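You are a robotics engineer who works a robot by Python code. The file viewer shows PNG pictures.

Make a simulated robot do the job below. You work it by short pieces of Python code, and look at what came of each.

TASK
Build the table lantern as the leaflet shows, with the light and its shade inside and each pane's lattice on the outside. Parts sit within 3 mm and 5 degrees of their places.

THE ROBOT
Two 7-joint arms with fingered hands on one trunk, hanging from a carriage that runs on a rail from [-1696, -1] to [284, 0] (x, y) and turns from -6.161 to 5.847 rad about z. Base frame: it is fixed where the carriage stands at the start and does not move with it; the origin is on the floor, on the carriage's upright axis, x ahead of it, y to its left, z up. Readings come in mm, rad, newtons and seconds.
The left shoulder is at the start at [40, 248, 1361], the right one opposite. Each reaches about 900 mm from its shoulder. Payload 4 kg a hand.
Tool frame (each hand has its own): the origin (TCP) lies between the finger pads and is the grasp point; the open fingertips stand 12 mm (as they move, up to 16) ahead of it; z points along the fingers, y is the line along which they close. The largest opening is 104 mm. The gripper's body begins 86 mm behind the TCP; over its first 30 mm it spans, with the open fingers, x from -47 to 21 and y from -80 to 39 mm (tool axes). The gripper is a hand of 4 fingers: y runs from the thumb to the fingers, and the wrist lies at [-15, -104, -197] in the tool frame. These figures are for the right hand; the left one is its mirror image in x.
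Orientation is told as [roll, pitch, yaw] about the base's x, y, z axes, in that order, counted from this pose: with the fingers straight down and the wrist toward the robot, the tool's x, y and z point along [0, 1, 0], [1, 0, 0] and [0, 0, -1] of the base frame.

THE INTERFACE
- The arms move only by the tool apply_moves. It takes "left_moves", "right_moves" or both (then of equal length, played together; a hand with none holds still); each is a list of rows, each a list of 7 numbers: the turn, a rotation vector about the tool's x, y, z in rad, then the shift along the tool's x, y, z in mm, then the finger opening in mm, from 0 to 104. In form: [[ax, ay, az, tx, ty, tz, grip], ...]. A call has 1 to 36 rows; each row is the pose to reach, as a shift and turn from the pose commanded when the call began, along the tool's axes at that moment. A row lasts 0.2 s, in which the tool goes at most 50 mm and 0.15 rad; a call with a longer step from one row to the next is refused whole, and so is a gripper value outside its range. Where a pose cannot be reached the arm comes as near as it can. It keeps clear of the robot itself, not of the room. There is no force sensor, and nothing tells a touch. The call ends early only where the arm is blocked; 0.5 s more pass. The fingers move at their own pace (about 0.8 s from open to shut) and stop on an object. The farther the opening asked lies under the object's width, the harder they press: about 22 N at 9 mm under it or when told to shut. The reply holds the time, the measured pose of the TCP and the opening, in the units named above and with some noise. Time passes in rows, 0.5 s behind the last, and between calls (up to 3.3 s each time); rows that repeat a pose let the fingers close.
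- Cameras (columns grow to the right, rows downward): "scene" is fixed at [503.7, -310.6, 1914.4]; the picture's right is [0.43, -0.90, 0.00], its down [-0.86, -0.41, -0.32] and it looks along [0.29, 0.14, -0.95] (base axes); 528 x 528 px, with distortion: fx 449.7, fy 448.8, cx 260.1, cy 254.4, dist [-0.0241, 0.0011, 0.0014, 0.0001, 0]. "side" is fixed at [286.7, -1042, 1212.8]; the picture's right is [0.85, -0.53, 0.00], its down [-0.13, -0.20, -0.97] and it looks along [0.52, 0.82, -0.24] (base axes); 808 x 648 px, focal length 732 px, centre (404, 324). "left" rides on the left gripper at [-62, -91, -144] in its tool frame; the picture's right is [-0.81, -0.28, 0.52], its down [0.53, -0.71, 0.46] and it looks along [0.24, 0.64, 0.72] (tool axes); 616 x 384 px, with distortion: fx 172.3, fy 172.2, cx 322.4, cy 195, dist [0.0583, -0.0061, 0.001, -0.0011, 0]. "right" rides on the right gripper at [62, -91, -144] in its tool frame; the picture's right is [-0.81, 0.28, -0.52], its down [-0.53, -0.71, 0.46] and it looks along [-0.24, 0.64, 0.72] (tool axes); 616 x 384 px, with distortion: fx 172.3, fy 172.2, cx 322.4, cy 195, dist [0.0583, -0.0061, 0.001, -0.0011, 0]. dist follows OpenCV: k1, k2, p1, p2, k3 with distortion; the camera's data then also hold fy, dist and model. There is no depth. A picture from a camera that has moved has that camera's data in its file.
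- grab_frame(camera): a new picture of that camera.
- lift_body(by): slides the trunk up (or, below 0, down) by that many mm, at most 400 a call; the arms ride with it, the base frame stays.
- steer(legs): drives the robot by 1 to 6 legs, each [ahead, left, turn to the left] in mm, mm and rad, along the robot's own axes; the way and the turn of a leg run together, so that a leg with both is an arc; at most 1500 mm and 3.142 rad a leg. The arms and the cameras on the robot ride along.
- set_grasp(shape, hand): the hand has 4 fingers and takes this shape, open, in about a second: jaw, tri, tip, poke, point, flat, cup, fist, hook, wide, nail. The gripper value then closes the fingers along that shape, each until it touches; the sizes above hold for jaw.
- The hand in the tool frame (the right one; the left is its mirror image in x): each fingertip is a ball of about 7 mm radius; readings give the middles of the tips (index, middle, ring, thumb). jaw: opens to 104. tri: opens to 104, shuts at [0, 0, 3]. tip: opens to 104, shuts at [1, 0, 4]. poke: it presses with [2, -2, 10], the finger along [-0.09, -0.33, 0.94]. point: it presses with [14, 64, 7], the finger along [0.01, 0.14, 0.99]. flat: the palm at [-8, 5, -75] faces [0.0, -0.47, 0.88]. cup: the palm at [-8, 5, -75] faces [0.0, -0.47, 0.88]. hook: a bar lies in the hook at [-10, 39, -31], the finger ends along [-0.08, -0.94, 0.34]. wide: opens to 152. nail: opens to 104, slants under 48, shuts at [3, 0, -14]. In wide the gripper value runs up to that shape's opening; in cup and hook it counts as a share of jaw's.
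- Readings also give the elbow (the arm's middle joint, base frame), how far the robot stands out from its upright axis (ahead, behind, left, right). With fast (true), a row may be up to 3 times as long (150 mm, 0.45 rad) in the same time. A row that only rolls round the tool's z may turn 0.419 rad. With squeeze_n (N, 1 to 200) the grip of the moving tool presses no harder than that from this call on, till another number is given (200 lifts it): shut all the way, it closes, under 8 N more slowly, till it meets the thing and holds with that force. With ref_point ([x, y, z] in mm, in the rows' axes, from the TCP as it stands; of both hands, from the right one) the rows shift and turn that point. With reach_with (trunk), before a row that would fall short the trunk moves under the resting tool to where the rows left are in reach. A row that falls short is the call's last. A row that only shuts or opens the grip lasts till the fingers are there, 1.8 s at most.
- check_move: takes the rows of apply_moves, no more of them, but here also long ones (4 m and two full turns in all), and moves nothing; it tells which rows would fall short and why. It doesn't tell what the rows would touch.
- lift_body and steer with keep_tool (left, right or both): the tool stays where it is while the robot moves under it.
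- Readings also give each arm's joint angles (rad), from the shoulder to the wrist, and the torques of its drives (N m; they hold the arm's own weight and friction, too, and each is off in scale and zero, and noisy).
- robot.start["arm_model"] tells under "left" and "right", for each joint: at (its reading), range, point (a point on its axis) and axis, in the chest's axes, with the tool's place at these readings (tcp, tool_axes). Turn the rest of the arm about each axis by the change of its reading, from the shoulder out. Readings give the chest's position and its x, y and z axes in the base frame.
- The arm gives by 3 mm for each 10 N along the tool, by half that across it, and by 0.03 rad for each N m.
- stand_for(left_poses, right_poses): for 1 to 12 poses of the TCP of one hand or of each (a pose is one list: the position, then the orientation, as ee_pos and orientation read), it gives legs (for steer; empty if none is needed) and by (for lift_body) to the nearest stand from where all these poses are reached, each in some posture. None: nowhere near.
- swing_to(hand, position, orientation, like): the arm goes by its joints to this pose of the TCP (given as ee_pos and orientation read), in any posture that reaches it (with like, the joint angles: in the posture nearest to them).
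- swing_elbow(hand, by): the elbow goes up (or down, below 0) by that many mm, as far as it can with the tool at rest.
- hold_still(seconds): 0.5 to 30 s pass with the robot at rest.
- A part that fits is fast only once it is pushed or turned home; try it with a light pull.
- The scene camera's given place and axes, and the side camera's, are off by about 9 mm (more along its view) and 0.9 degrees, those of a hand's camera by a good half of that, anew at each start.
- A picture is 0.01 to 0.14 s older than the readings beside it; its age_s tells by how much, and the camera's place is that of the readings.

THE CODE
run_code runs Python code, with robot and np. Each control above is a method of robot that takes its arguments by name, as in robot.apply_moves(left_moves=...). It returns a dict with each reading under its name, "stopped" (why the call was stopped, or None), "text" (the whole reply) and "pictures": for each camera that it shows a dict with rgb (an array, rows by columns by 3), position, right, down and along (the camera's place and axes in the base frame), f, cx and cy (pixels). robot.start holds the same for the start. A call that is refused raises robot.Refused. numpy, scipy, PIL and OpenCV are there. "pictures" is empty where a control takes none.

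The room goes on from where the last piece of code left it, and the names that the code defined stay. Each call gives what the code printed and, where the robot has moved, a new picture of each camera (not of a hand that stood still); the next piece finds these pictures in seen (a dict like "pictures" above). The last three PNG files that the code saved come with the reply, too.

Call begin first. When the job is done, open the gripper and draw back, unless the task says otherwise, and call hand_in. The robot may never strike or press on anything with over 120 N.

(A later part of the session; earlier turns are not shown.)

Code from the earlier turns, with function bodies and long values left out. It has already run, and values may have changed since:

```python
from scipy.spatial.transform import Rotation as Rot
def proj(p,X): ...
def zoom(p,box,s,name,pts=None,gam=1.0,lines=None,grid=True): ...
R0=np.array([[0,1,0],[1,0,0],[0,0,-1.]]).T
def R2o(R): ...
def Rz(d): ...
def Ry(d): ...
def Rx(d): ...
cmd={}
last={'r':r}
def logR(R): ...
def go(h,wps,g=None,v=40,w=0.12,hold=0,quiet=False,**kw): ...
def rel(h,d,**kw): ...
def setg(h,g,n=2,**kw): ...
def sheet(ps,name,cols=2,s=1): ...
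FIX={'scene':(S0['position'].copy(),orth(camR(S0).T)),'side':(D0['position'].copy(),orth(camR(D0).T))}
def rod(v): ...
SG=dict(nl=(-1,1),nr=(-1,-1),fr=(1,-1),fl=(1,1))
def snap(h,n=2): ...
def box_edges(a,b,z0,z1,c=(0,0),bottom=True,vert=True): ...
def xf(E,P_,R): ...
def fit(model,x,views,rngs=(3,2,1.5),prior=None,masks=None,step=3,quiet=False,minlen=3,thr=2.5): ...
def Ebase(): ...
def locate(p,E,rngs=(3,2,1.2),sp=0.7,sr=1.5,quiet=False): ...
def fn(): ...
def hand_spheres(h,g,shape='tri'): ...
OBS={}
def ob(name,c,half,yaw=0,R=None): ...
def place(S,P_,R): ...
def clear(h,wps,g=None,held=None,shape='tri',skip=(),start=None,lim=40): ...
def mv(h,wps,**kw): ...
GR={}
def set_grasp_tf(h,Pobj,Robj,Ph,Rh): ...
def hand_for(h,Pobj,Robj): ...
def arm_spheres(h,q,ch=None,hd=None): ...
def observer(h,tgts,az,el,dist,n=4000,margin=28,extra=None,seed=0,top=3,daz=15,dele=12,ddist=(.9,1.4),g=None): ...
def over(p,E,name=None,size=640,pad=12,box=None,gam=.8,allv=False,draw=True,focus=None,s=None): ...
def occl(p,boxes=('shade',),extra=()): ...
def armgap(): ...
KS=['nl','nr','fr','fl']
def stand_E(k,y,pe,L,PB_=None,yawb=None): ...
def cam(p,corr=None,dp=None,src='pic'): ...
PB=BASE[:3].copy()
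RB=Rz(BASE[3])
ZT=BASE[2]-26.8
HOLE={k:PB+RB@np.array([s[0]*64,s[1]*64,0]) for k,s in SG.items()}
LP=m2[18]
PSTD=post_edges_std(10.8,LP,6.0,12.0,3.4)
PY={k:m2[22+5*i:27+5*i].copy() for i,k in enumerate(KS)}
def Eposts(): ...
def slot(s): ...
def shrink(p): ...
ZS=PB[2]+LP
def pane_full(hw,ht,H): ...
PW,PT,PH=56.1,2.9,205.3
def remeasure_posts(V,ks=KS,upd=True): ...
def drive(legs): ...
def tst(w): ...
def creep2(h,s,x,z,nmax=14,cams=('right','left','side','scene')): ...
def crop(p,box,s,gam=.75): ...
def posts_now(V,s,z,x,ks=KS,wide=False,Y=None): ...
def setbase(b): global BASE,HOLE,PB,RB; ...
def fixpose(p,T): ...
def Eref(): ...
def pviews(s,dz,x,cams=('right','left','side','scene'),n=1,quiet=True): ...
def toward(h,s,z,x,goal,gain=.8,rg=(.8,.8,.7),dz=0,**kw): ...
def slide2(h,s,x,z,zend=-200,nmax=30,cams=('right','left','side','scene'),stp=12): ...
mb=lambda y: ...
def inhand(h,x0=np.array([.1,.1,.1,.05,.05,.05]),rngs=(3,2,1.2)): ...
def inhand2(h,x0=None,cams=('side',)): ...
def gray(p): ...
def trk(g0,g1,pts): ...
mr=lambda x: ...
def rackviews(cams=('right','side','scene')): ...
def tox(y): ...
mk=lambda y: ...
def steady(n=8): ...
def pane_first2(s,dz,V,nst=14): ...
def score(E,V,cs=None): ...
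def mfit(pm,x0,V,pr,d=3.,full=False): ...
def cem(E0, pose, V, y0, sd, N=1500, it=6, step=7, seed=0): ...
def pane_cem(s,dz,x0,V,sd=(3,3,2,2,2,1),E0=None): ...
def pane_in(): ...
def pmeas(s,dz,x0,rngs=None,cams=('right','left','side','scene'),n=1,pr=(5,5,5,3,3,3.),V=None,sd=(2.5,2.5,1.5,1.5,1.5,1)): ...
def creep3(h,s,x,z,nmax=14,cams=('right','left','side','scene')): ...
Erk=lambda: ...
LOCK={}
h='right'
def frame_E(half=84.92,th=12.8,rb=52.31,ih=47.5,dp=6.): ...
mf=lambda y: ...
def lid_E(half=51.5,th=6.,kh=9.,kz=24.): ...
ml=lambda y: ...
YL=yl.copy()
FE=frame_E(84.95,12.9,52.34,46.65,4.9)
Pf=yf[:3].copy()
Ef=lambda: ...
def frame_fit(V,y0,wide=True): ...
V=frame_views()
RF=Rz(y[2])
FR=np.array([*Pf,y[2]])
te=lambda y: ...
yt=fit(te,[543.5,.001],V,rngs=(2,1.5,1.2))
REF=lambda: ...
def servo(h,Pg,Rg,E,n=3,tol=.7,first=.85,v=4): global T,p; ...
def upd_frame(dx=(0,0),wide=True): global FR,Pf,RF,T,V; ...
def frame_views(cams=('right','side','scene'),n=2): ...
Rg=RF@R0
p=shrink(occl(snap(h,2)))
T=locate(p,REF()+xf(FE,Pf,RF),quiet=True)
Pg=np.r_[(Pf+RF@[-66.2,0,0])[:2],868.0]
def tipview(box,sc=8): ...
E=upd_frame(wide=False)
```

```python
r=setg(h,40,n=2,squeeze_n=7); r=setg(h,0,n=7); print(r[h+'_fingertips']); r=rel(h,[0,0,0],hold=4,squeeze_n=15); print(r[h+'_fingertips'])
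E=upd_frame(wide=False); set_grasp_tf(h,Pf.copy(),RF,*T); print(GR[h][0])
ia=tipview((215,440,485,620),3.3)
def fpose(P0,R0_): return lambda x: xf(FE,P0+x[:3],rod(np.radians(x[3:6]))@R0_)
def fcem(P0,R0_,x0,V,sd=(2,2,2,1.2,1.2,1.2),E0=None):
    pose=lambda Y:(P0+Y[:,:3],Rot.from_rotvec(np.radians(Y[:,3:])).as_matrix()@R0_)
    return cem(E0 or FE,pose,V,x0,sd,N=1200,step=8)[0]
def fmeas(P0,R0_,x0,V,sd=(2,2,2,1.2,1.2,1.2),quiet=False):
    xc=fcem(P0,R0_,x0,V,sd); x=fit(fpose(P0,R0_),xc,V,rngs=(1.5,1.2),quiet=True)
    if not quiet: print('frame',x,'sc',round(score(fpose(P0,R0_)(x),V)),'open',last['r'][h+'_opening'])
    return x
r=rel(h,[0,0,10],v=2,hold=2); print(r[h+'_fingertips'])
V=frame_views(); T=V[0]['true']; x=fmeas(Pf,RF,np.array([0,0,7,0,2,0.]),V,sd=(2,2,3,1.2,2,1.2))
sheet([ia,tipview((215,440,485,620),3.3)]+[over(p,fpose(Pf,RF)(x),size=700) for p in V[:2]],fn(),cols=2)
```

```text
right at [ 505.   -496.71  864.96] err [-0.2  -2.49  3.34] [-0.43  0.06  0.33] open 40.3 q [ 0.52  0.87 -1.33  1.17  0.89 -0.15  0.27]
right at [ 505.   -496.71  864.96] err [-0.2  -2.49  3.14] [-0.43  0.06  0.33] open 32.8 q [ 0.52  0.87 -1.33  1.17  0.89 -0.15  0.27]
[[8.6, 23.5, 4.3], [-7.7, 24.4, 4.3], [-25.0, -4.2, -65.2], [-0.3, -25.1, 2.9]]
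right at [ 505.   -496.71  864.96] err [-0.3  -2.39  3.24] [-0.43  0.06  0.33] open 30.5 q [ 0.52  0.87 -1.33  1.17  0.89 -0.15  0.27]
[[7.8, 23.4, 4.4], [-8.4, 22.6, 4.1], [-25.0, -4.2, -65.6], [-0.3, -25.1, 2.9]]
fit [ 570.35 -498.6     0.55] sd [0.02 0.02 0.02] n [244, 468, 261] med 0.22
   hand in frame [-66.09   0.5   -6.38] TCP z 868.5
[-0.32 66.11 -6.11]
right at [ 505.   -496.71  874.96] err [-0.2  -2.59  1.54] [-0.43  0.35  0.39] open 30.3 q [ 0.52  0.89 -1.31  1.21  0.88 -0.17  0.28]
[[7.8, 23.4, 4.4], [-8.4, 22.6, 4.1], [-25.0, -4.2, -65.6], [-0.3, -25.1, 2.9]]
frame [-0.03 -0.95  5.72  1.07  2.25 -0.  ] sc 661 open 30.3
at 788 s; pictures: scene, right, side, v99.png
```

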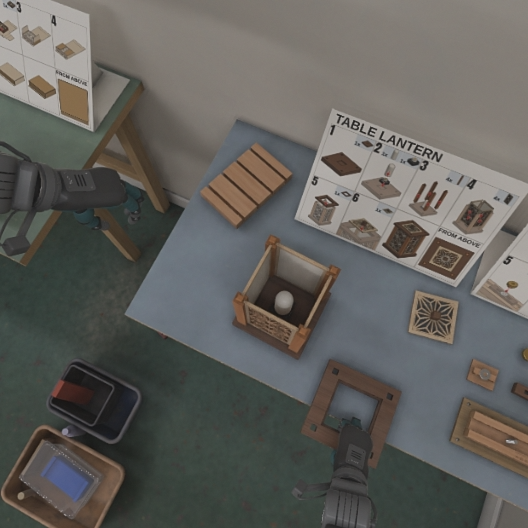

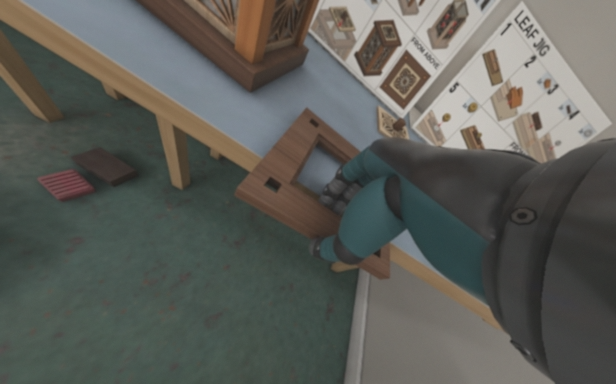

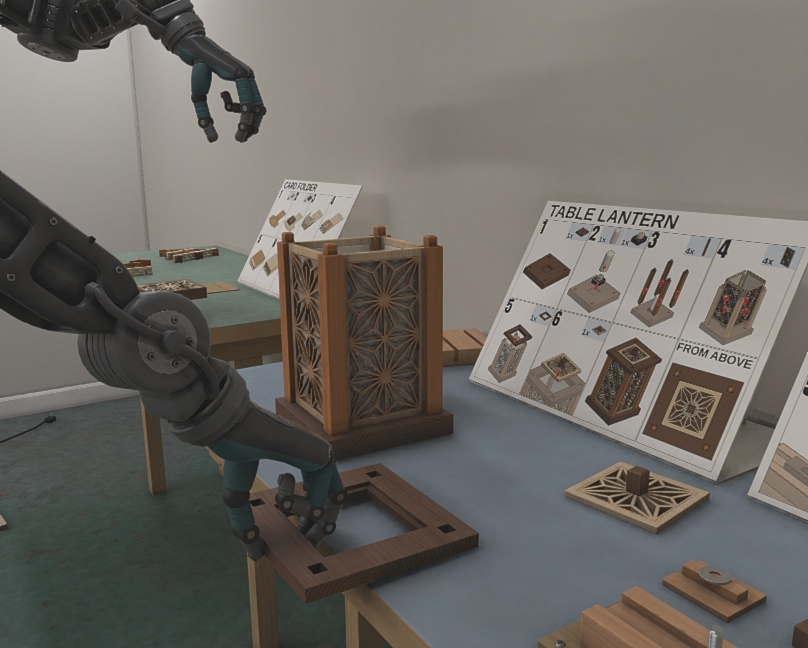

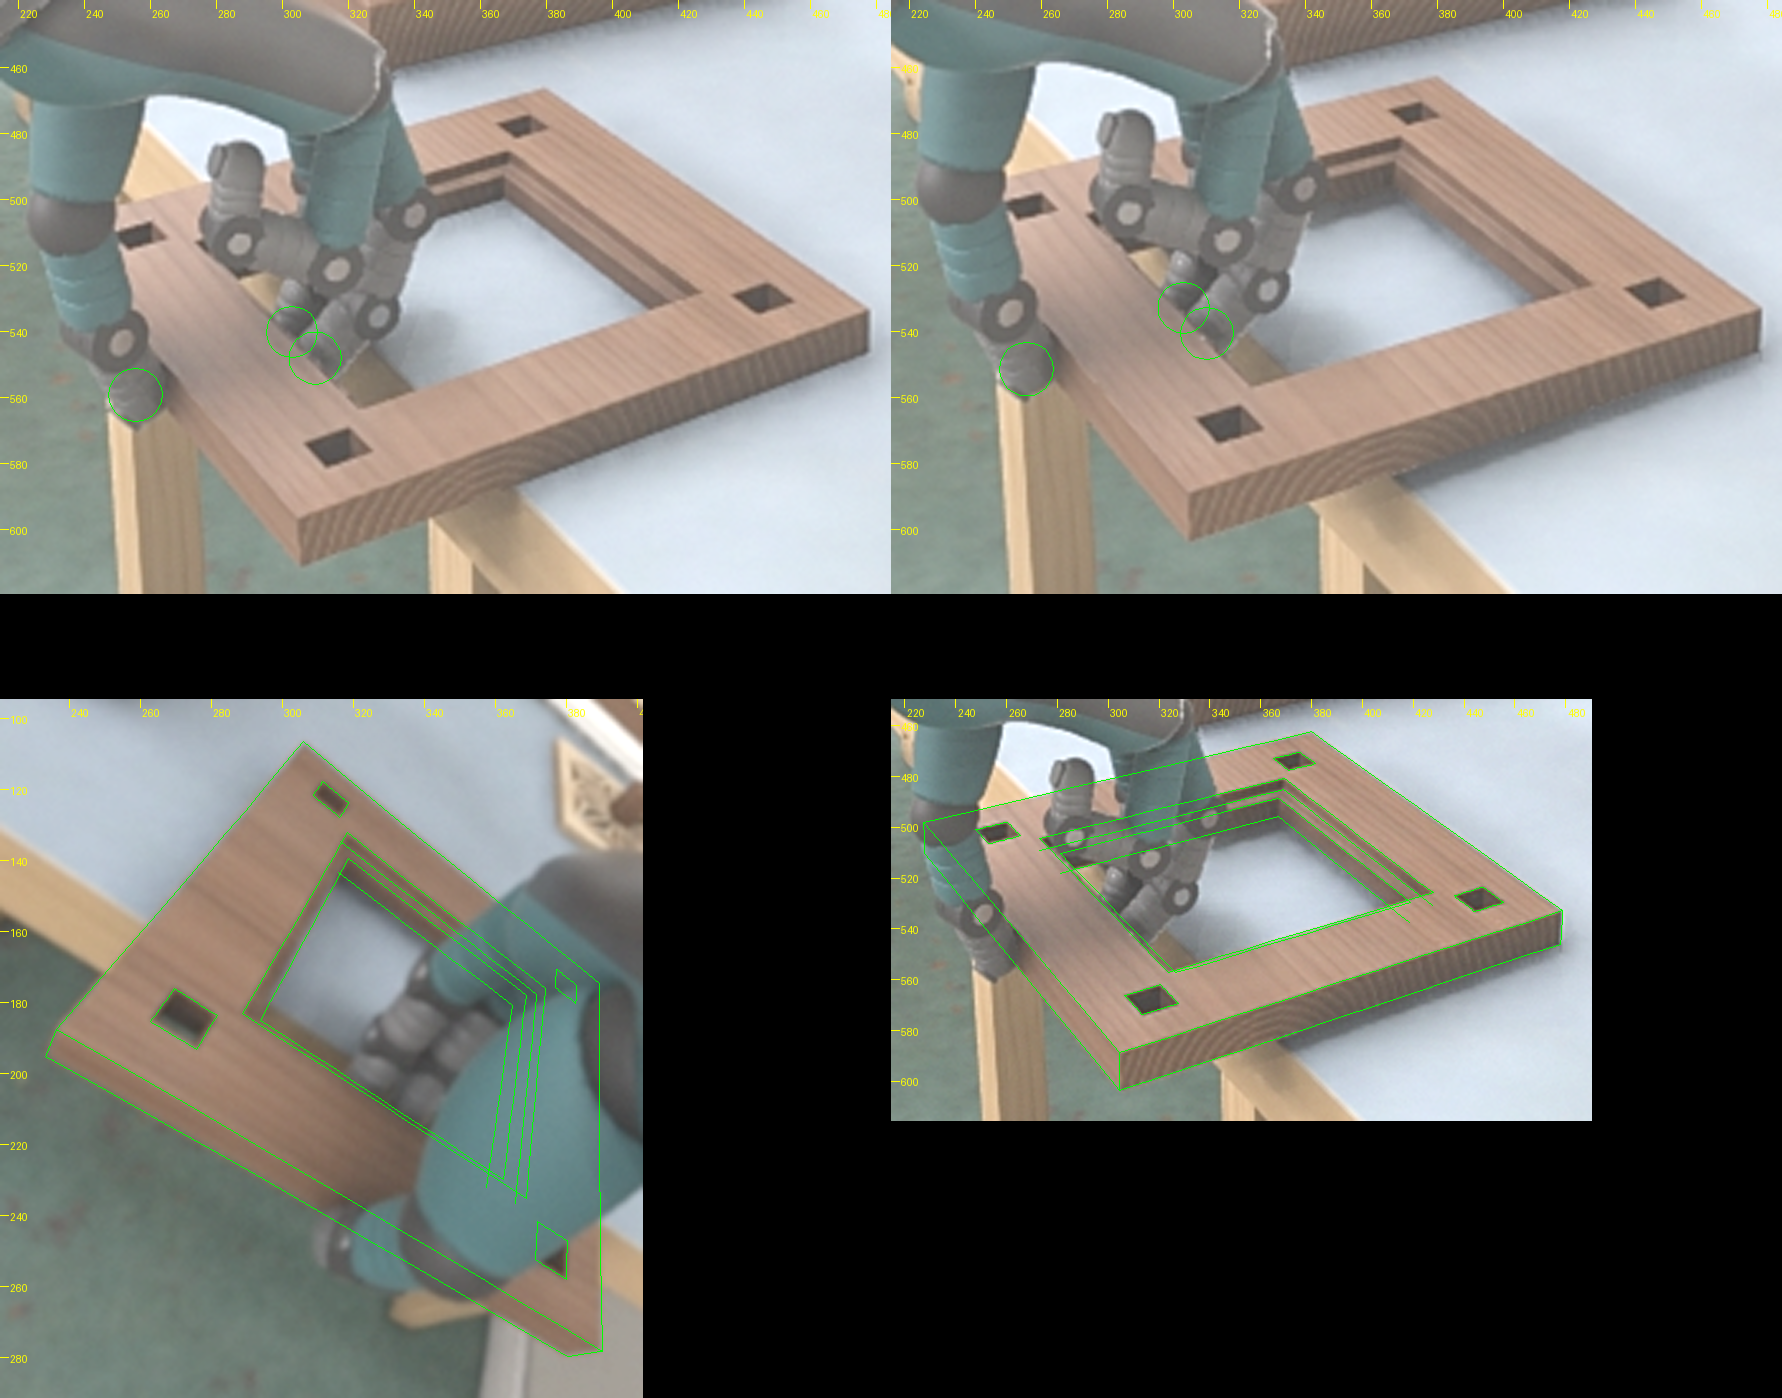

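```python
r=rel(h,[0,0,10],v=2,hold=1); r=rel(h,[50,0,0],v=6,hold=2)
x+=[50,0,10,0,0,0]
for i in range(7):
    V=frame_views(); T=V[0]['true']; x=fmeas(Pf,RF,x,V,quiet=True)
    Pw=Pf+x[:3]; Rw=rod(np.radians(x[3:]))@RF
    print(x,'in hand',T[1].T@(Pw-T[0]),last['r'][h+'_opening'],np.array(last['r'][h+'_fingertips'])[[0,1,3],1:].ravel())
    r=rel(h,[0,0,0],hold=9,quiet=True)
```

```text
right at [ 505.   -496.71  884.96] err [-1.4  -3.49  2.04] [-0.43  0.35  0.39] open 30.5 q [ 0.5   0.92 -1.28  1.26  0.85 -0.21  0.3 ]
right at [ 555.   -496.71  884.96] err [-1.   -3.19  1.54] [-0.31  0.35  0.39] open 30.6 q [ 0.67  0.8  -1.43  1.09  1.08 -0.2   0.15]
[50.4   0.66 15.47  0.43  2.27  0.34] in hand [ 0.34 66.35 -4.33] 30.6 [ 23.    3.6  22.4   3.6 -23.5   3. ]
[50.44 -0.42 15.72  0.27  2.13 -0.6 ] in hand [-0.61 66.27 -4.46] 30.6 [ 23.    3.6  22.4   3.6 -24.9   3.4]
[50.45 -0.39 15.71  0.25  2.12 -0.59] in hand [-0.62 66.26 -4.47] 30.6 [ 23.    3.6  22.4   3.6 -24.9   3.4]
[50.54  0.22 15.65  0.2   2.21  0.22] in hand [ 0.04 66.36 -4.33] 30.5 [ 23.    3.6  22.4   3.6 -24.    3.4]
[50.5  -0.27 15.65  0.27  2.18 -0.46] in hand [-0.51 66.29 -4.42] 30.6 [ 23.    3.6  22.4   3.6 -24.    3.4]
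[50.5  -0.28 15.66  0.28  2.19 -0.46] in hand [-0.5  66.26 -4.41] 30.6 [ 23.    3.6  22.4   3.6 -24.    3.4]
[50.55  0.3  15.6   0.21  2.26  0.36] in hand [ 0.15 66.39 -4.28] 30.5 [ 23.    3.6  22.4   3.6 -24.    3.4]
at 806 s; pictures: scene, right, side
```

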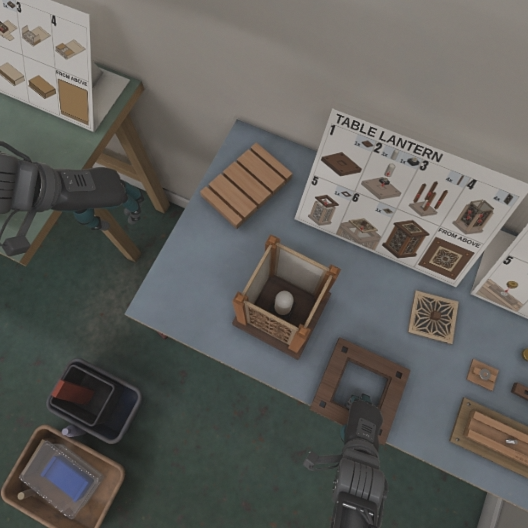

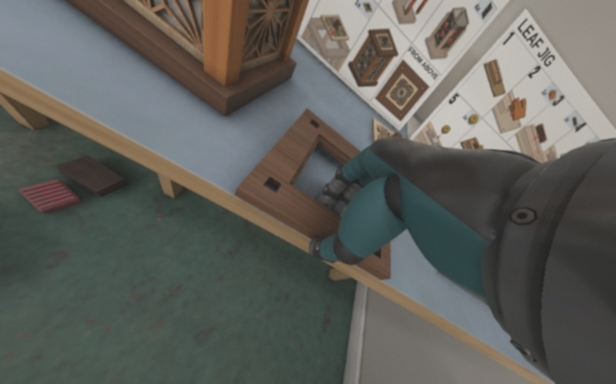

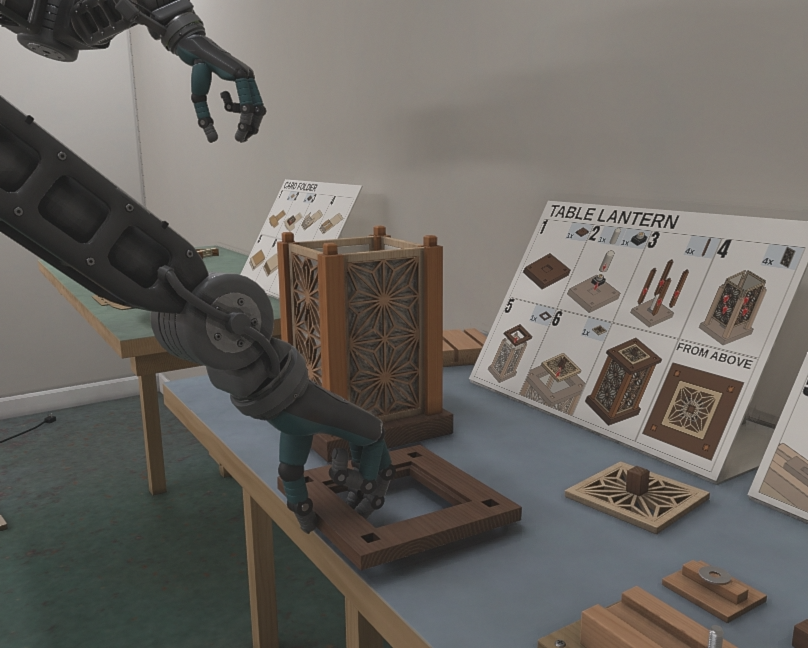

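```python
FRAME_ON_TABLE=False; OBS.pop('frame')
Pw=Pf+x[:3]+[0,-.3,0]; Rw=rod(np.radians([x[3],x[4],0]))@RF
set_grasp_tf(h,Pw,Rw,*T)
ecmd=T[0]-cmd[h][0]; ercmd=logR(T[1]@cmd[h][1].T); print(ecmd,ercmd)
def held_frame(h):
    t,G=GR[h]; S=[np.r_[a,b,-6.5,8.] for a in np.linspace(-79,79,11) for b in np.linspace(-79,79,11) if max(abs(a),abs(b))>50]; return place(np.array(S),t,G)
tops=np.array([HOLE[k][:2]+(np.r_[PY[k][:2],0]+rod(np.radians(PY[k][2:]))@[0,0,LP+10])[:2] for k in KS]); print(tops-[HOLE[k][:2] for k in KS])
PT0=np.r_[PB[:2],ZS+12.9]
Pt,Rt=hand_for(h,PT0+[0,0,30],RB); Pt=Pt-ecmd; Rt=rod(-ercmd)@Rt; print(Pt,np.degrees(R2o(Rt)))
w=[(cmd[h][0]+[20,0,40],Rt),(np.r_[590,-490,Pt[2]+15],Rt),(Pt+[0,0,15],Rt),(Pt,Rt)]
clear(h,w,held=held_frame(h),g=38); print(tst(w+[(Pt-[0,0,32],Rt)]))
mv(h,w,v=14,w=.04,hold=2); print(last['r'][h+'_fingertips'])
low=np.concatenate([place(np.r_[hand_spheres(h,50),held_frame(h)],Pt-[0,0,dz],Rt) for dz in(-60,0,30)]+[arm_spheres(h,last['r']['right_joint angles'])])
tg=[np.r_[PB[:2],ZS+12]]+[np.r_[PB[:2],ZS+z_]+RB@[a,b,0] for a in(-88,88) for b in(-88,88) for z_ in(-5,45)]+[PB+RB@[-85,85,0],PB+RB@[85,85,0]]
OO=[]
for az,el,D in((-60,0,230),(-80,0,230),(-45,0,240),(-60,12,230)):
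    print(az,el); OO+=observer('left',tg,az,el,D,extra=low,top=2,daz=10,dele=7,margin=35)
```

```text
[-0.48 -2.31  1.22] [-0.01  0.01  0.  ]
[[-0.26  0.35]
 [-0.47  0.46]
 [-0.85 -0.3 ]
 [-0.01  0.29]]
[ 645.79 -264.35 1130.42] [ 0.1  -2.53 -2.92]
clear: [(('held', 'P_nr'), (14.8, [646.0, -264.0, 1130.0])), (('held', 'P_fr'), (15.4, [646.0, -264.0, 1130.0])), (('held', 'P_nl'), (16.0, [646.0, -264.0, 1130.0])), (('held', 'P_fl'), (16.6, [646.0, -264.0, 1130.0])), (('held', 'table'), (19.2, [559.0, -497.0, 893.0])), (('hand', 'table'), (20.8, [559.0, -497.0, 893.0])), (('hand', 'P_nr'), (28.1, [630.0, -330.0, 1145.0]))]
every row is in reach
right at [ 645.79 -264.35 1130.42] err [-2.39 -0.35  0.38] [-0.2   0.3   0.39] open 31.3 q [ 0.81  0.68 -1.2   1.84  0.47 -1.1   0.88]
[[9.5, 23.0, 3.6], [-9.8, 22.4, 3.6], [-25.0, -4.2, -65.6], [-1.0, -24.8, 2.7]]
-60 0
obs [ 703.7   -94.94 1027.52] [-21.97 -30.11 -21.01] clear 78 D 276 az -56 el 2 marg 0.85
obs [ 735.12 -105.18 1138.52] [ 23.06 -52.65 -54.84] clear 53 D 263 az -55 el 5 marg 0.79
-80 0
obs [ 776.93 -100.04 1036.58] [-17.23 -24.36 -54.  ] clear 61 D 283 az -83 el 7 marg 0.89
obs [ 726.74  -82.62 1010.61] [-32.07 -25.82 -31.26] clear 95 D 302 az -71 el 1 marg 1.05
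-45 0
obs [ 656.68 -110.97 1025.39] [-33.82 -22.43 -16.81] clear 61 D 293 az -51 el 5 marg 0.84
obs [ 653.67 -123.4   982.65] [-39.44 -24.43  -4.17] clear 52 D 284 az -45 el -5 marg 0.47
-60 12
obs [ 720.32 -113.76 1032.99] [-22.84 -11.78 -31.06] clear 53 D 245 az -66 el 14 marg 0.99
obs [ 683.82  -88.73 1048.42] [-21.6  -15.7  -20.02] clear 77 D 276 az -56 el 14 marg 0.73
at 815 s; pictures: scene, right, side
```

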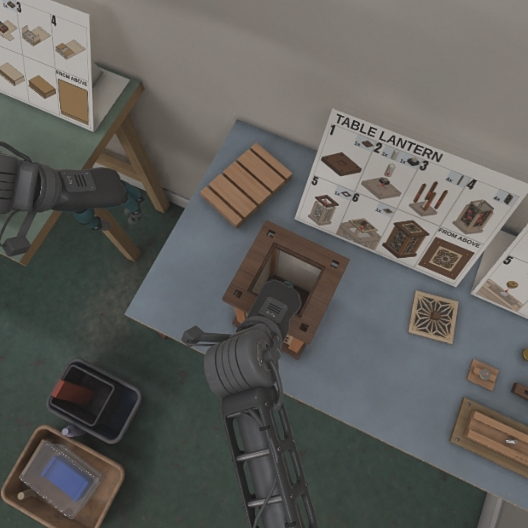

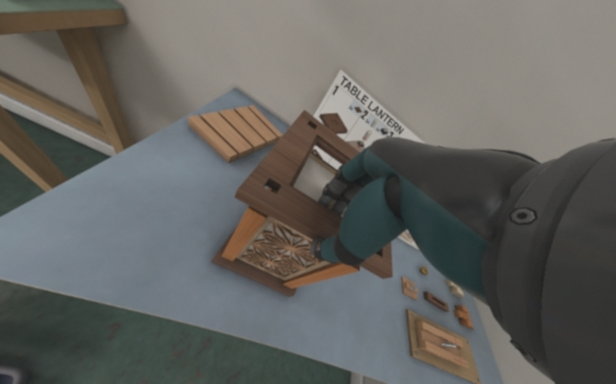

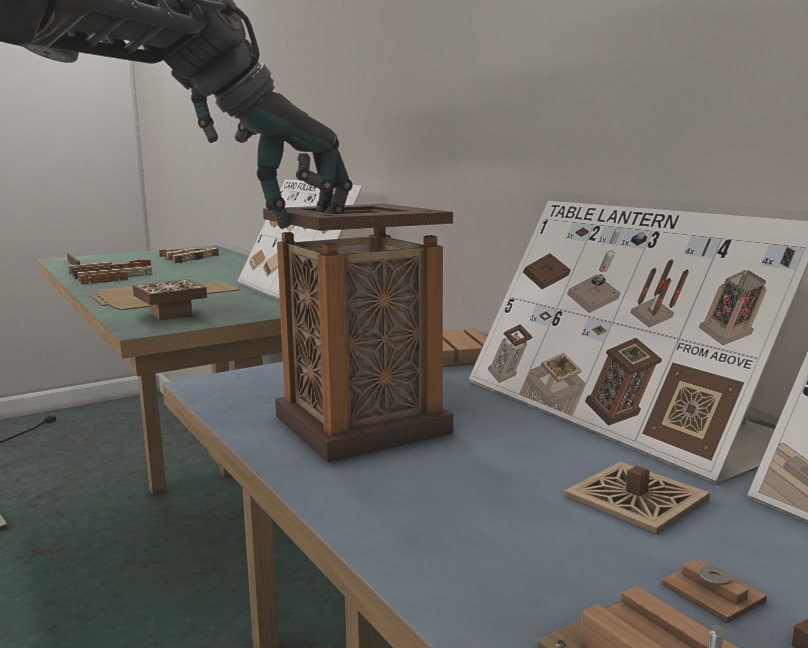

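```python
Po,Ro=[o for o in OO if abs(o[0][0]-703.7)<.1][0]
wl=[(Po+[-10,70,70],Rz(-30)@Ry(-20)@Rx(-12)@R0),(Po+[0,25,10],Ro),(Po,Ro)]
clear('left',wl); mv('left',wl,v=25,hold=2); armgap()
def fboxes(P0,R0_,x):
    P_=P0+x[:3]; R=rod(np.radians(x[3:6]))@R0_
    return [(P_+R@np.array(c),R,np.array(hf)) for c,hf in(((66,0,-6.45),(18.5,84.5,6.2)),((-66,0,-6.45),(18.5,84.5,6.2)),((0,66,-6.45),(84.5,18.5,6.2)),((0,-66,-6.45),(84.5,18.5,6.2)))]
Ewtop=lambda:sum([xf(pane_full(PW-4,PT,PH)[:4],*slot(s_)) for s_ in 'nrfl'],[])
REF=lambda:Ebase()[:12]+Eposts()+ml(YL)+te(yt)+xf(box_edges(101.24,65.36,ZT-886.76,0),np.array([965.73,-55.29,886.76]),Rz(-19.3))
def fviews(x,cams=('right','left','side','scene'),n=1,quiet=True):
    V=[]
    for c in cams:
        p=shrink(occl(snap(c,n))); keep=list(p['obox']); p['obox']=keep+[(a,R,hf+2) for a,R,hf in fboxes(PT0,RB,x)]
        if c in LOCK: fixpose(p,LOCK[c])
        elif c not in FIX: locate(p,REF(),quiet=quiet)
        p['obox']=[(a,R,hf+1.2) for a,R,hf in keep]+[(a,R,hf-[6,6,1]) for a,R,hf in fboxes(PT0,RB,x)]; V.append(p)
    return V
def holeerr(x):
    P_=PT0+x[:3]; R=rod(np.radians(x[3:6]))@RB
    return np.array([P_+R@[SG[k][0]*64,SG[k][1]*64,-12.9]-np.r_[t,ZS] for k,t in zip(KS,tops)])
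def fm(x0,sd=(1.5,1.5,1.5,.8,.8,1),n=1,quiet=True):
    V=fviews(x0,n=n,quiet=quiet); x=fmeas(PT0,RB,x0,V,sd=sd,quiet=True); He=holeerr(x)
    print('x',x,'holes',' | '.join('%s %.1f %.1f z%.1f'%(k,*a) for k,a in zip(KS,He)),'sc',round(score(fpose(PT0,RB)(x),V)),last['r'][h+'_opening']); return x,V
def fposts(V,x):
    global tops
    out=[]
    for k in KS:
        W=[]
        for p in V:
            q=dict(p); q['obox']=[(c,R,np.maximum(hf-.5,.5)) for j,(c,R,hf) in OBS.items() if j.startswith(('P_','W_')) and j!='P_'+k]+[(a,R,hf+1) for a,R,hf in fboxes(PT0,RB,x)]; W.append(q)
        y=fit(lambda y:stand_E(k,y,PSTD,LP),PY[k]+.002,W,rngs=(2.5,1.5,1.2),prior=np.array([.2,.2,1,1,1.5]),quiet=True); out.append(HOLE[k][:2]+(np.r_[y[:2],0]+rod(np.radians(y[2:]))@[0,0,LP+10])[:2])
    return np.array(out)
def showf(V,x,size=900):
    f=[PT0+RB@[a,b,c] for a in(-88,88) for b in(-88,88) for c in(-25,x[2]+3)]
    sheet([over(p,fpose(PT0,RB)(x)+Eposts(),size=size,focus=f,pad=4) for p in V],fn(),cols=2)
x,V=fm(np.array([0,0,30,0,0,0.]),sd=(3,3,2,1.2,1.2,1.5),n=2,quiet=False)
print(fposts(V,x)-tops); showf(V,x)
```

```text
clear: []
left at [ 703.7   -94.94 1027.52] err [-0.9  -1.16 -0.52] [0.07 0.13 0.11] open 29.0 q [ 0.16  0.53 -0.82  1.61 -0.72 -0.38  1.67]
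arm gap 164.0 arms to things [(211, 'P_nl'), (202, 'P_nr')]
true-cmd [-1.26  0.48 -0.3 ] [-4.4   4.18  5.32] meas-cmd [-1.93  0.59  0.32] n 289 med 0.2
true-cmd [-1.48 -1.86 -1.65] [ 2.64 -0.35  5.9 ] meas-cmd [-1.48 -1.06 -1.52] n 691 med 0.16
x [-0.67  2.31 27.04 -0.33  0.83 -0.37] holes nl -0.2 2.3 z27.5 | nr -0.8 2.2 z28.4 | fr -0.4 2.1 z26.5 | fl -0.5 1.5 z25.7 sc 477 31.3
[[ 0.01  0.25]
 [-0.01  0.01]
 [ 0.73  1.07]
 [ 0.33 -0.47]]
at 818 s; pictures: scene, left, side, v100.png
```

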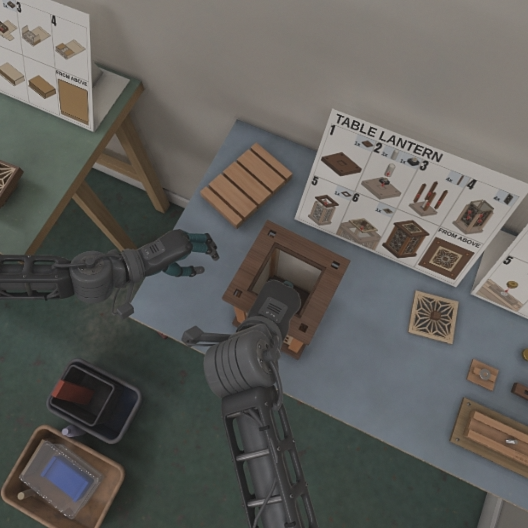

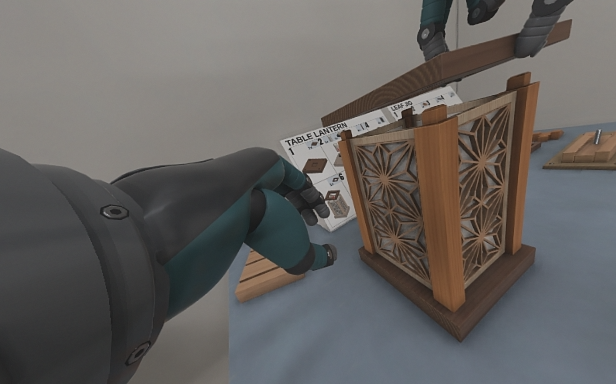

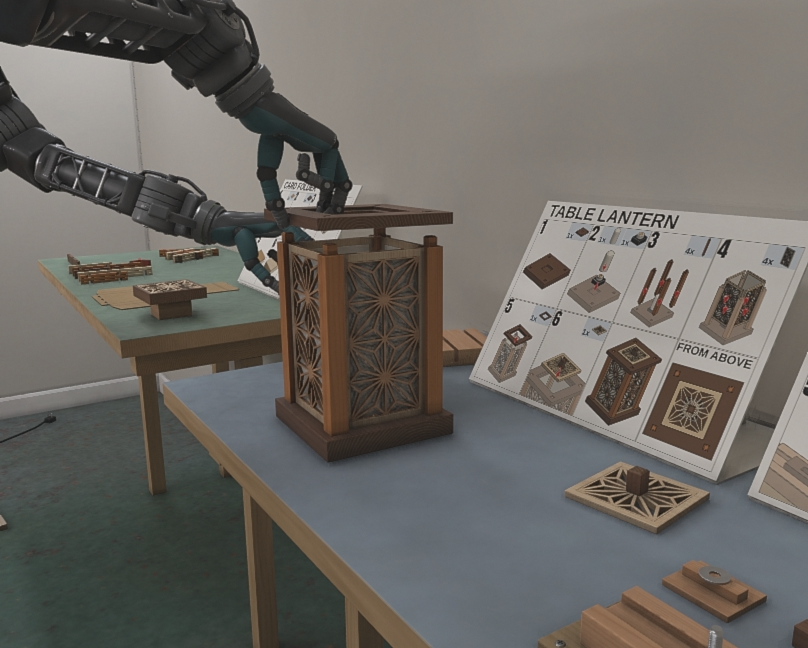

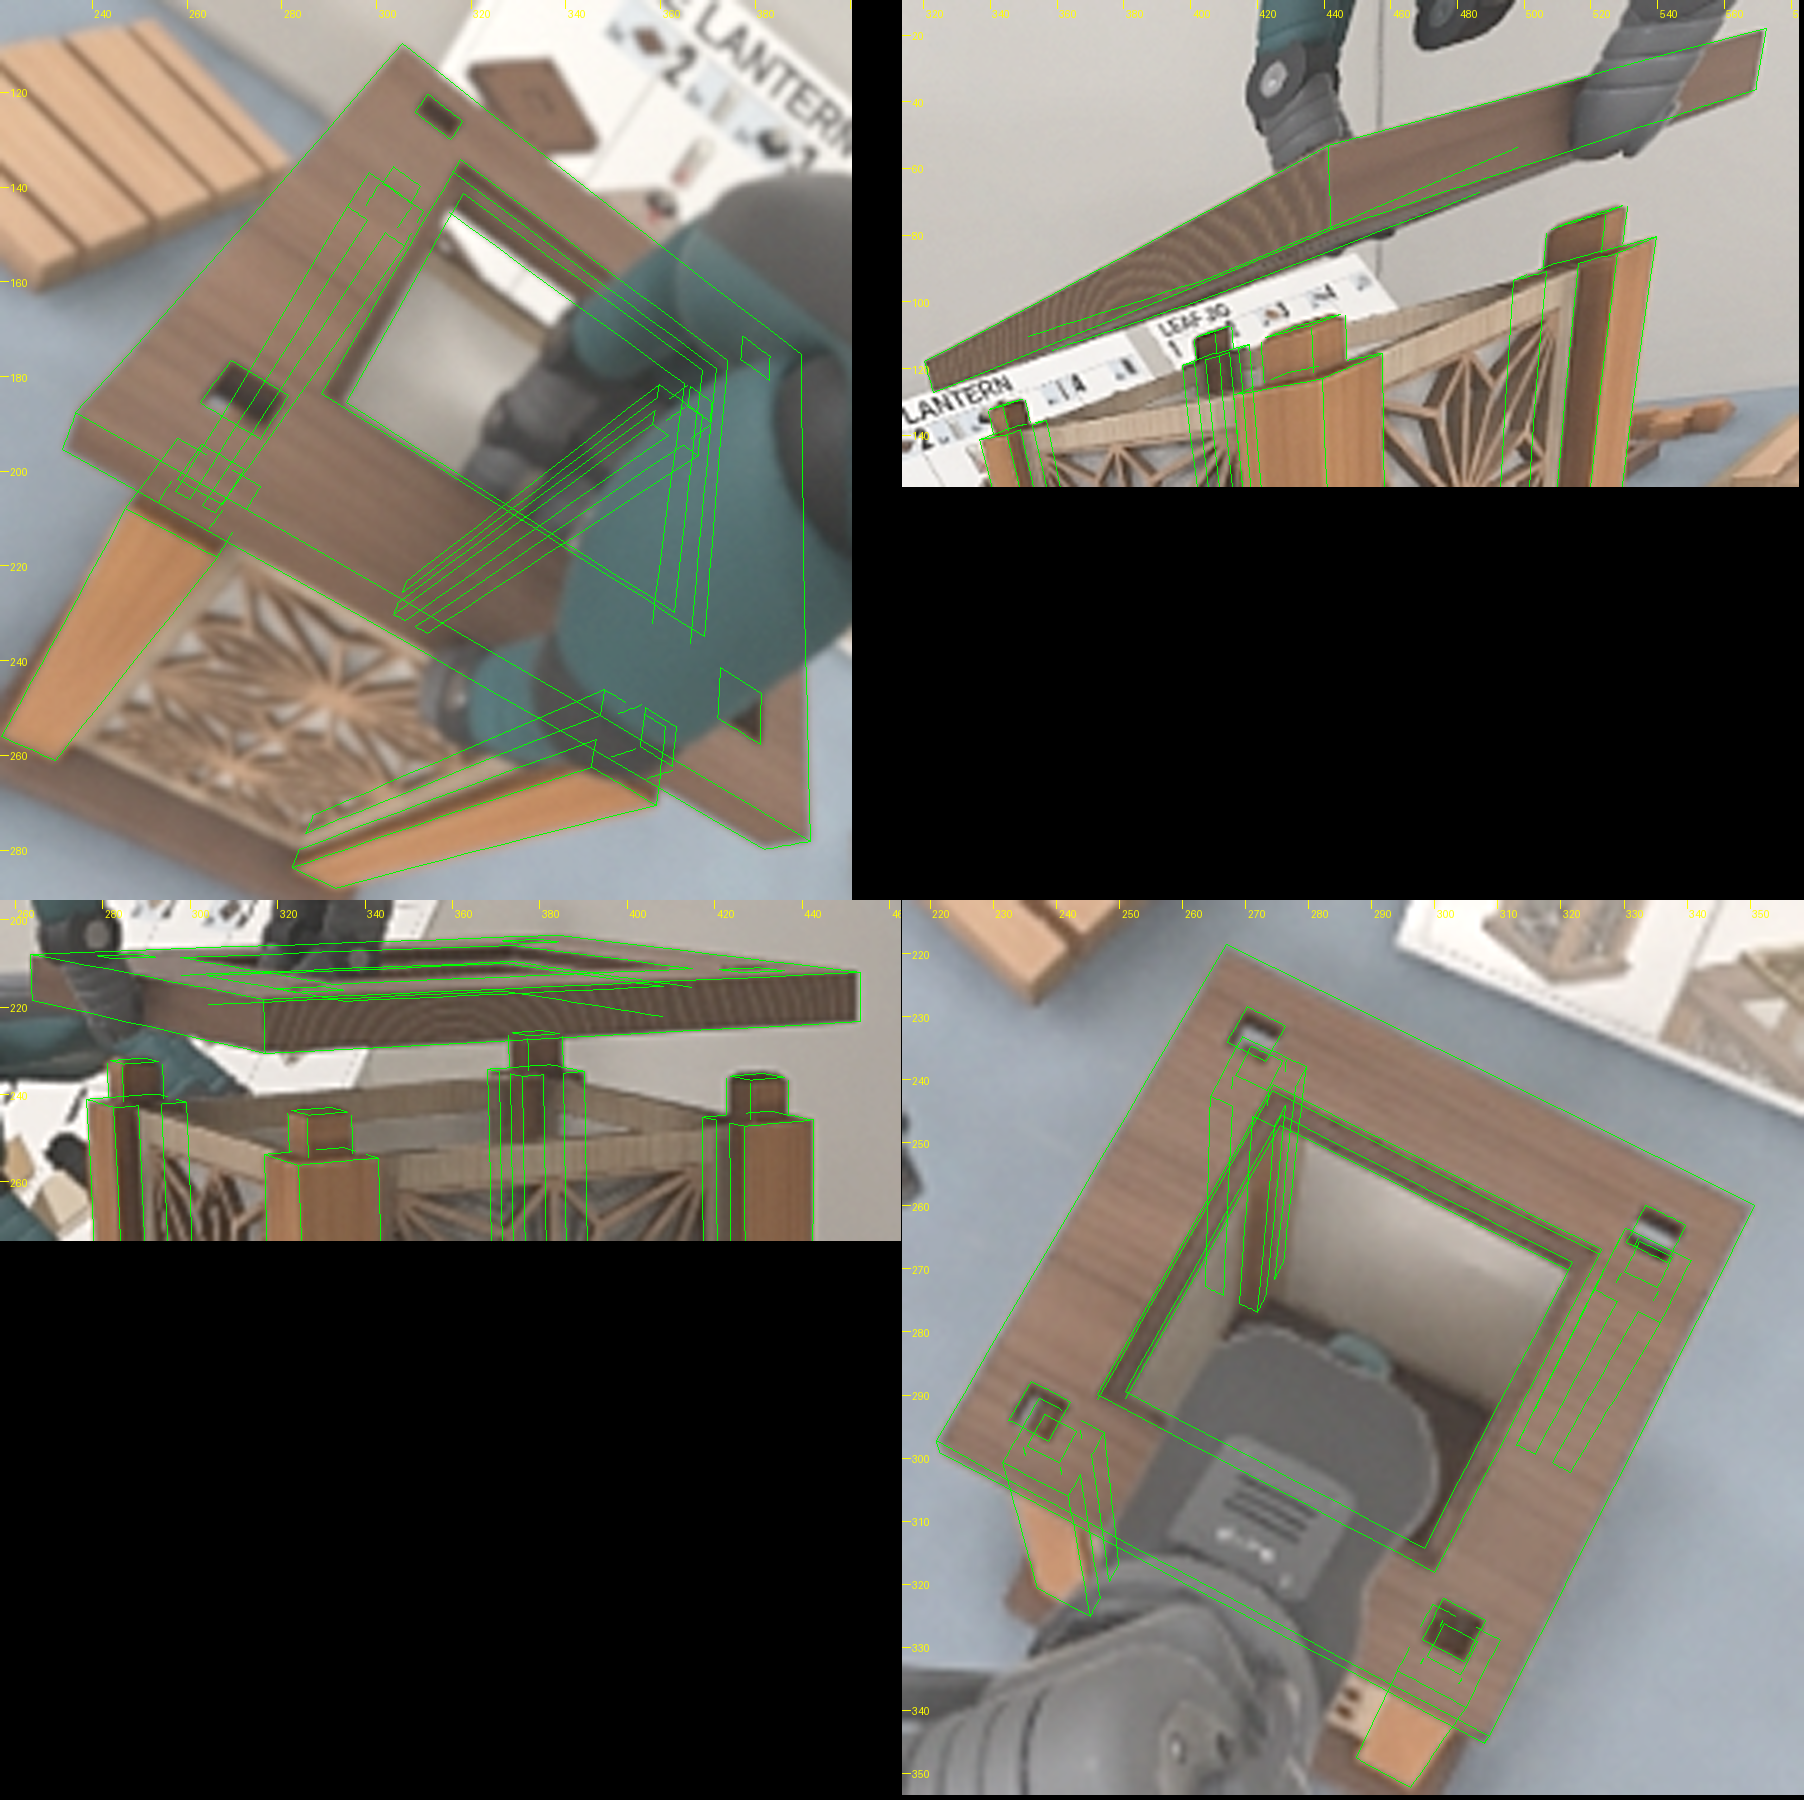

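```python
tops=np.array([HOLE[k][:2] for k in KS])+np.array([[-.26,.4],[-.42,.62],[-.5,.05],[-.12,.2]])
def fgoal():
    d=tops-[HOLE[k][:2] for k in KS]; c=d.mean(0); r_=np.array([HOLE[k][:2]-PB[:2] for k in KS]); yaw=np.degrees(np.sum(r_[:,0]*(d-c)[:,1]-r_[:,1]*(d-c)[:,0])/np.sum(r_**2)); return np.array([c[0],c[1],0,0,0,yaw])
FG=fgoal(); print(FG)
def fcorr(x,z2,gain=.7,rg=(.7,.7,.6),goal=None,**kw):
    g=FG if goal is None else goal; e=x-g; d=np.r_[-e[:2]*gain,z2-x[2]]; dr=-e[3:]*np.array(rg); Pc,Rc=cmd[h]; Po_=PT0+x[:3]; dR=rod(np.radians(dr))
    kw.setdefault('v',2.5); kw.setdefault('w',.01); kw.setdefault('hold',2)
    go(h,[(Po_+dR@(Pc-Po_)+d,dR@Rc)],quiet=True,**kw); return x+np.r_[d,dr]
for z2 in(20,16,14.5):
    x=fcorr(x,z2,gain=.75 if z2>18 else .6); x,V=fm(x)
```

```text
[-0.32  0.32  0.    0.    0.   -0.15]
x [ 0.33 -0.83 21.27 -0.52  0.28 -0.46] holes nl 1.1 -0.9 z21.0 | nr 0.2 -1.0 z22.2 | fr 0.2 -1.5 z21.6 | fl 0.9 -1.7 z20.4 sc 502 31.3
x [-0.29  0.96 15.85 -0.25  0.03 -0.39] holes nl 0.4 0.9 z15.6 | nr -0.3 0.7 z16.1 | fr -0.3 0.4 z16.1 | fl 0.2 0.2 z15.6 sc 564 31.3
x [ 0.03  3.06 14.55  0.01 -0.08  1.54] holes nl -1.5 1.0 z14.5 | nr 2.1 0.7 z14.5 | fr 2.3 4.7 z14.6 | fl -1.5 4.6 z14.6 sc 541 31.2
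at 821 s; pictures: scene, right, side
```

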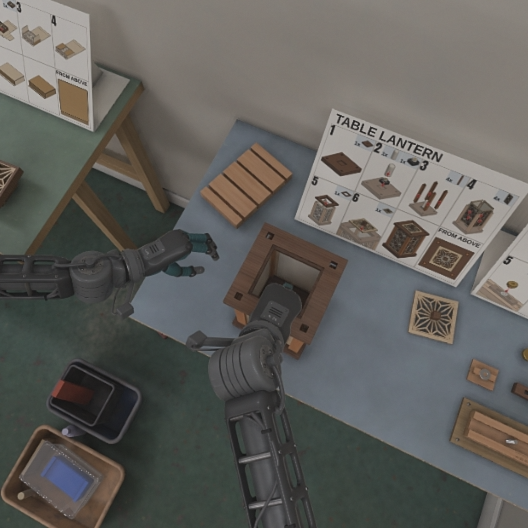

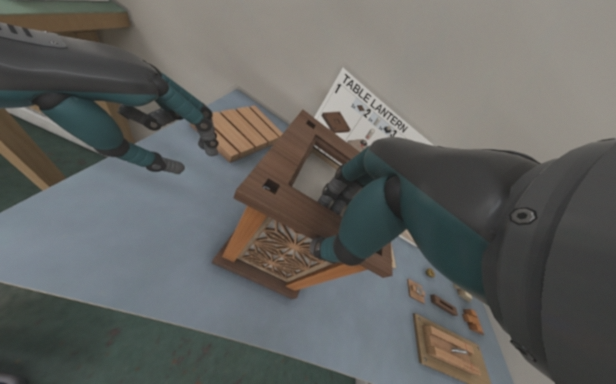

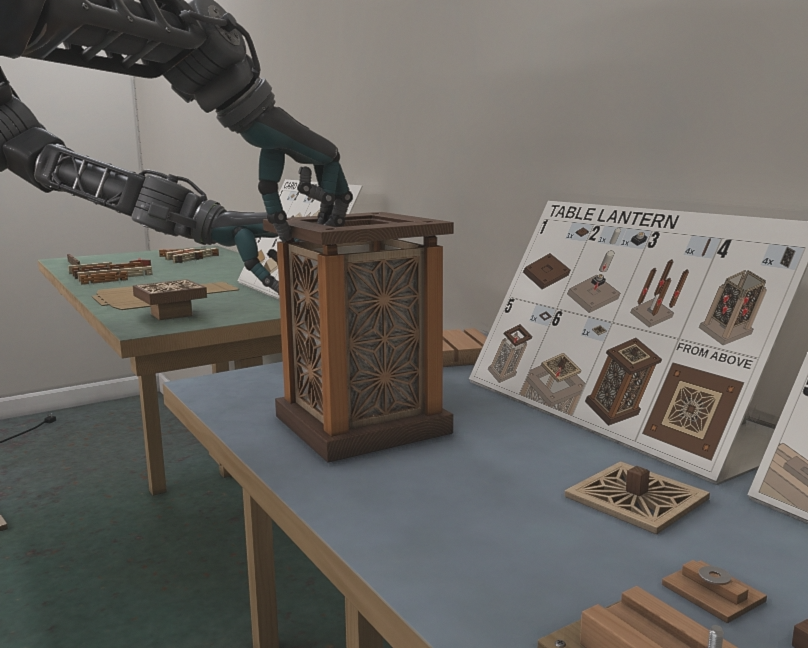

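```python
def fenter(x,nmax=14):
    for i in range(nmax):
        He=holeerr(x); m=np.abs(He[:,:2]).max()
        if m<.72 and He[:,2].max()<15.5:
            dz=He[:,2].max()-9.3
            rel(h,[0,0,-dz],v=3.2,hold=1,quiet=True); x=x+[0,0,-dz+.7,0,0,0]; x,V=fm(x,sd=(1,1,1.5,.9,.9,.8)); He=holeerr(x)
            if He[:,2].max()<10.8: print('in'); return x,V,True
            print('caught'); up=max(13.3-He[:,2].min(),dz*.8); rel(h,[0,0,up],v=3,hold=1,quiet=True); x=np.r_[x[:2],13.8,0,0,x[5]]
        else:
            e=x-FG; x=fcorr(x,13.8,gain=.8 if m>1.5 else .55,rg=(.6*(abs(e[3])>.2),.6*(abs(e[4])>.2),.8 if abs(e[5])>.6 else .6*(abs(e[5])>.1)),hold=1)
        x,V=fm(x)
    return x,V,False
x,V,ok=fenter(x); showf(V,x)
```

```text
x [ 0.19  0.25 14.78 -0.16 -0.15  0.2 ] holes nl 0.2 -0.4 z14.4 | nr 0.9 -0.6 z14.8 | fr 1.0 0.4 z15.1 | fl 0.1 0.2 z14.8 sc 565 31.2
x [-0.94  0.54 13.39  0.03 -0.66 -0.81] holes nl 0.4 1.0 z12.7 | nr -1.2 0.9 z12.6 | fr -1.3 -0.4 z14.1 | fl 0.2 -0.6 z14.2 sc 563 30.5
x [-0.73 -0.42 13.92  0.11 -0.18 -0.49] holes nl 0.1 -0.3 z13.9 | nr -0.8 -0.4 z13.6 | fr -0.8 -1.0 z14.0 | fl -0.0 -1.2 z14.3 sc 565 30.6
x [-0.86 -0.33 13.83  0.12 -0.18 -0.49] holes nl 0.0 -0.2 z13.8 | nr -0.9 -0.3 z13.5 | fr -0.9 -0.9 z13.9 | fl -0.2 -1.1 z14.2 sc 566 30.6
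x [-0.32 -0.98 13.41  0.17  0.06 -0.11] holes nl 0.1 -1.2 z13.7 | nr -0.0 -1.4 z13.3 | fr 0.0 -1.1 z13.1 | fl -0.1 -1.3 z13.5 sc 570 30.6
x [ 0.72 -1.3  13.77  0.22  0.01 -1.01] holes nl 2.2 -0.6 z14.0 | nr 0.1 -0.7 z13.5 | fr 0.0 -2.4 z13.5 | fl 1.9 -2.6 z14.0 sc 537 30.6
x [-1.64 -0.38 13.78 -0.06 -0.24 -0.52] holes nl -0.7 -0.2 z13.5 | nr -1.7 -0.4 z13.6 | fr -1.7 -1.0 z14.1 | fl -0.9 -1.2 z14.0 sc 576 30.6
x [ 0.59  0.2  14.43 -0.06 -0.06  0.07] holes nl 0.8 -0.3 z14.3 | nr 1.1 -0.5 z14.4 | fr 1.2 0.2 z14.6 | fl 0.6 0.1 z14.4 sc 566 30.6
x [-0.02  1.33 14.65 -0.03 -0.08 -0.09] holes nl 0.4 1.0 z14.5 | nr 0.3 0.8 z14.6 | fr 0.4 1.2 z14.8 | fl 0.2 1.0 z14.7 sc 560 30.6
x [-1.23  0.91 12.53 -0.12  0.25  0.08] holes nl -1.1 0.4 z12.7 | nr -0.8 0.2 z12.9 | fr -0.7 0.9 z12.4 | fl -1.3 0.8 z12.1 sc 567 31.0
x [ 0.44  0.01 13.7   0.13  0.3  -0.19] holes nl 0.8 -0.2 z14.2 | nr 0.6 -0.4 z13.9 | fr 0.6 -0.2 z13.2 | fl 0.7 -0.4 z13.5 sc 563 31.0
x [ 0.15  0.27 13.53  0.15  0.31 -0.1 ] holes nl 0.5 0.0 z14.0 | nr 0.4 -0.2 z13.7 | fr 0.5 0.1 z13.0 | fl 0.3 -0.0 z13.3 sc 571 31.0
x [ 0.36 -0.4   8.5   0.29  0.33 -0.22] holes nl 0.8 -0.5 z9.2 | nr 0.5 -0.7 z8.6 | fr 0.5 -0.6 z7.8 | fl 0.6 -0.8 z8.4 sc 557 31.0
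in
at 830 s; pictures: scene, right, side, v101.png
```

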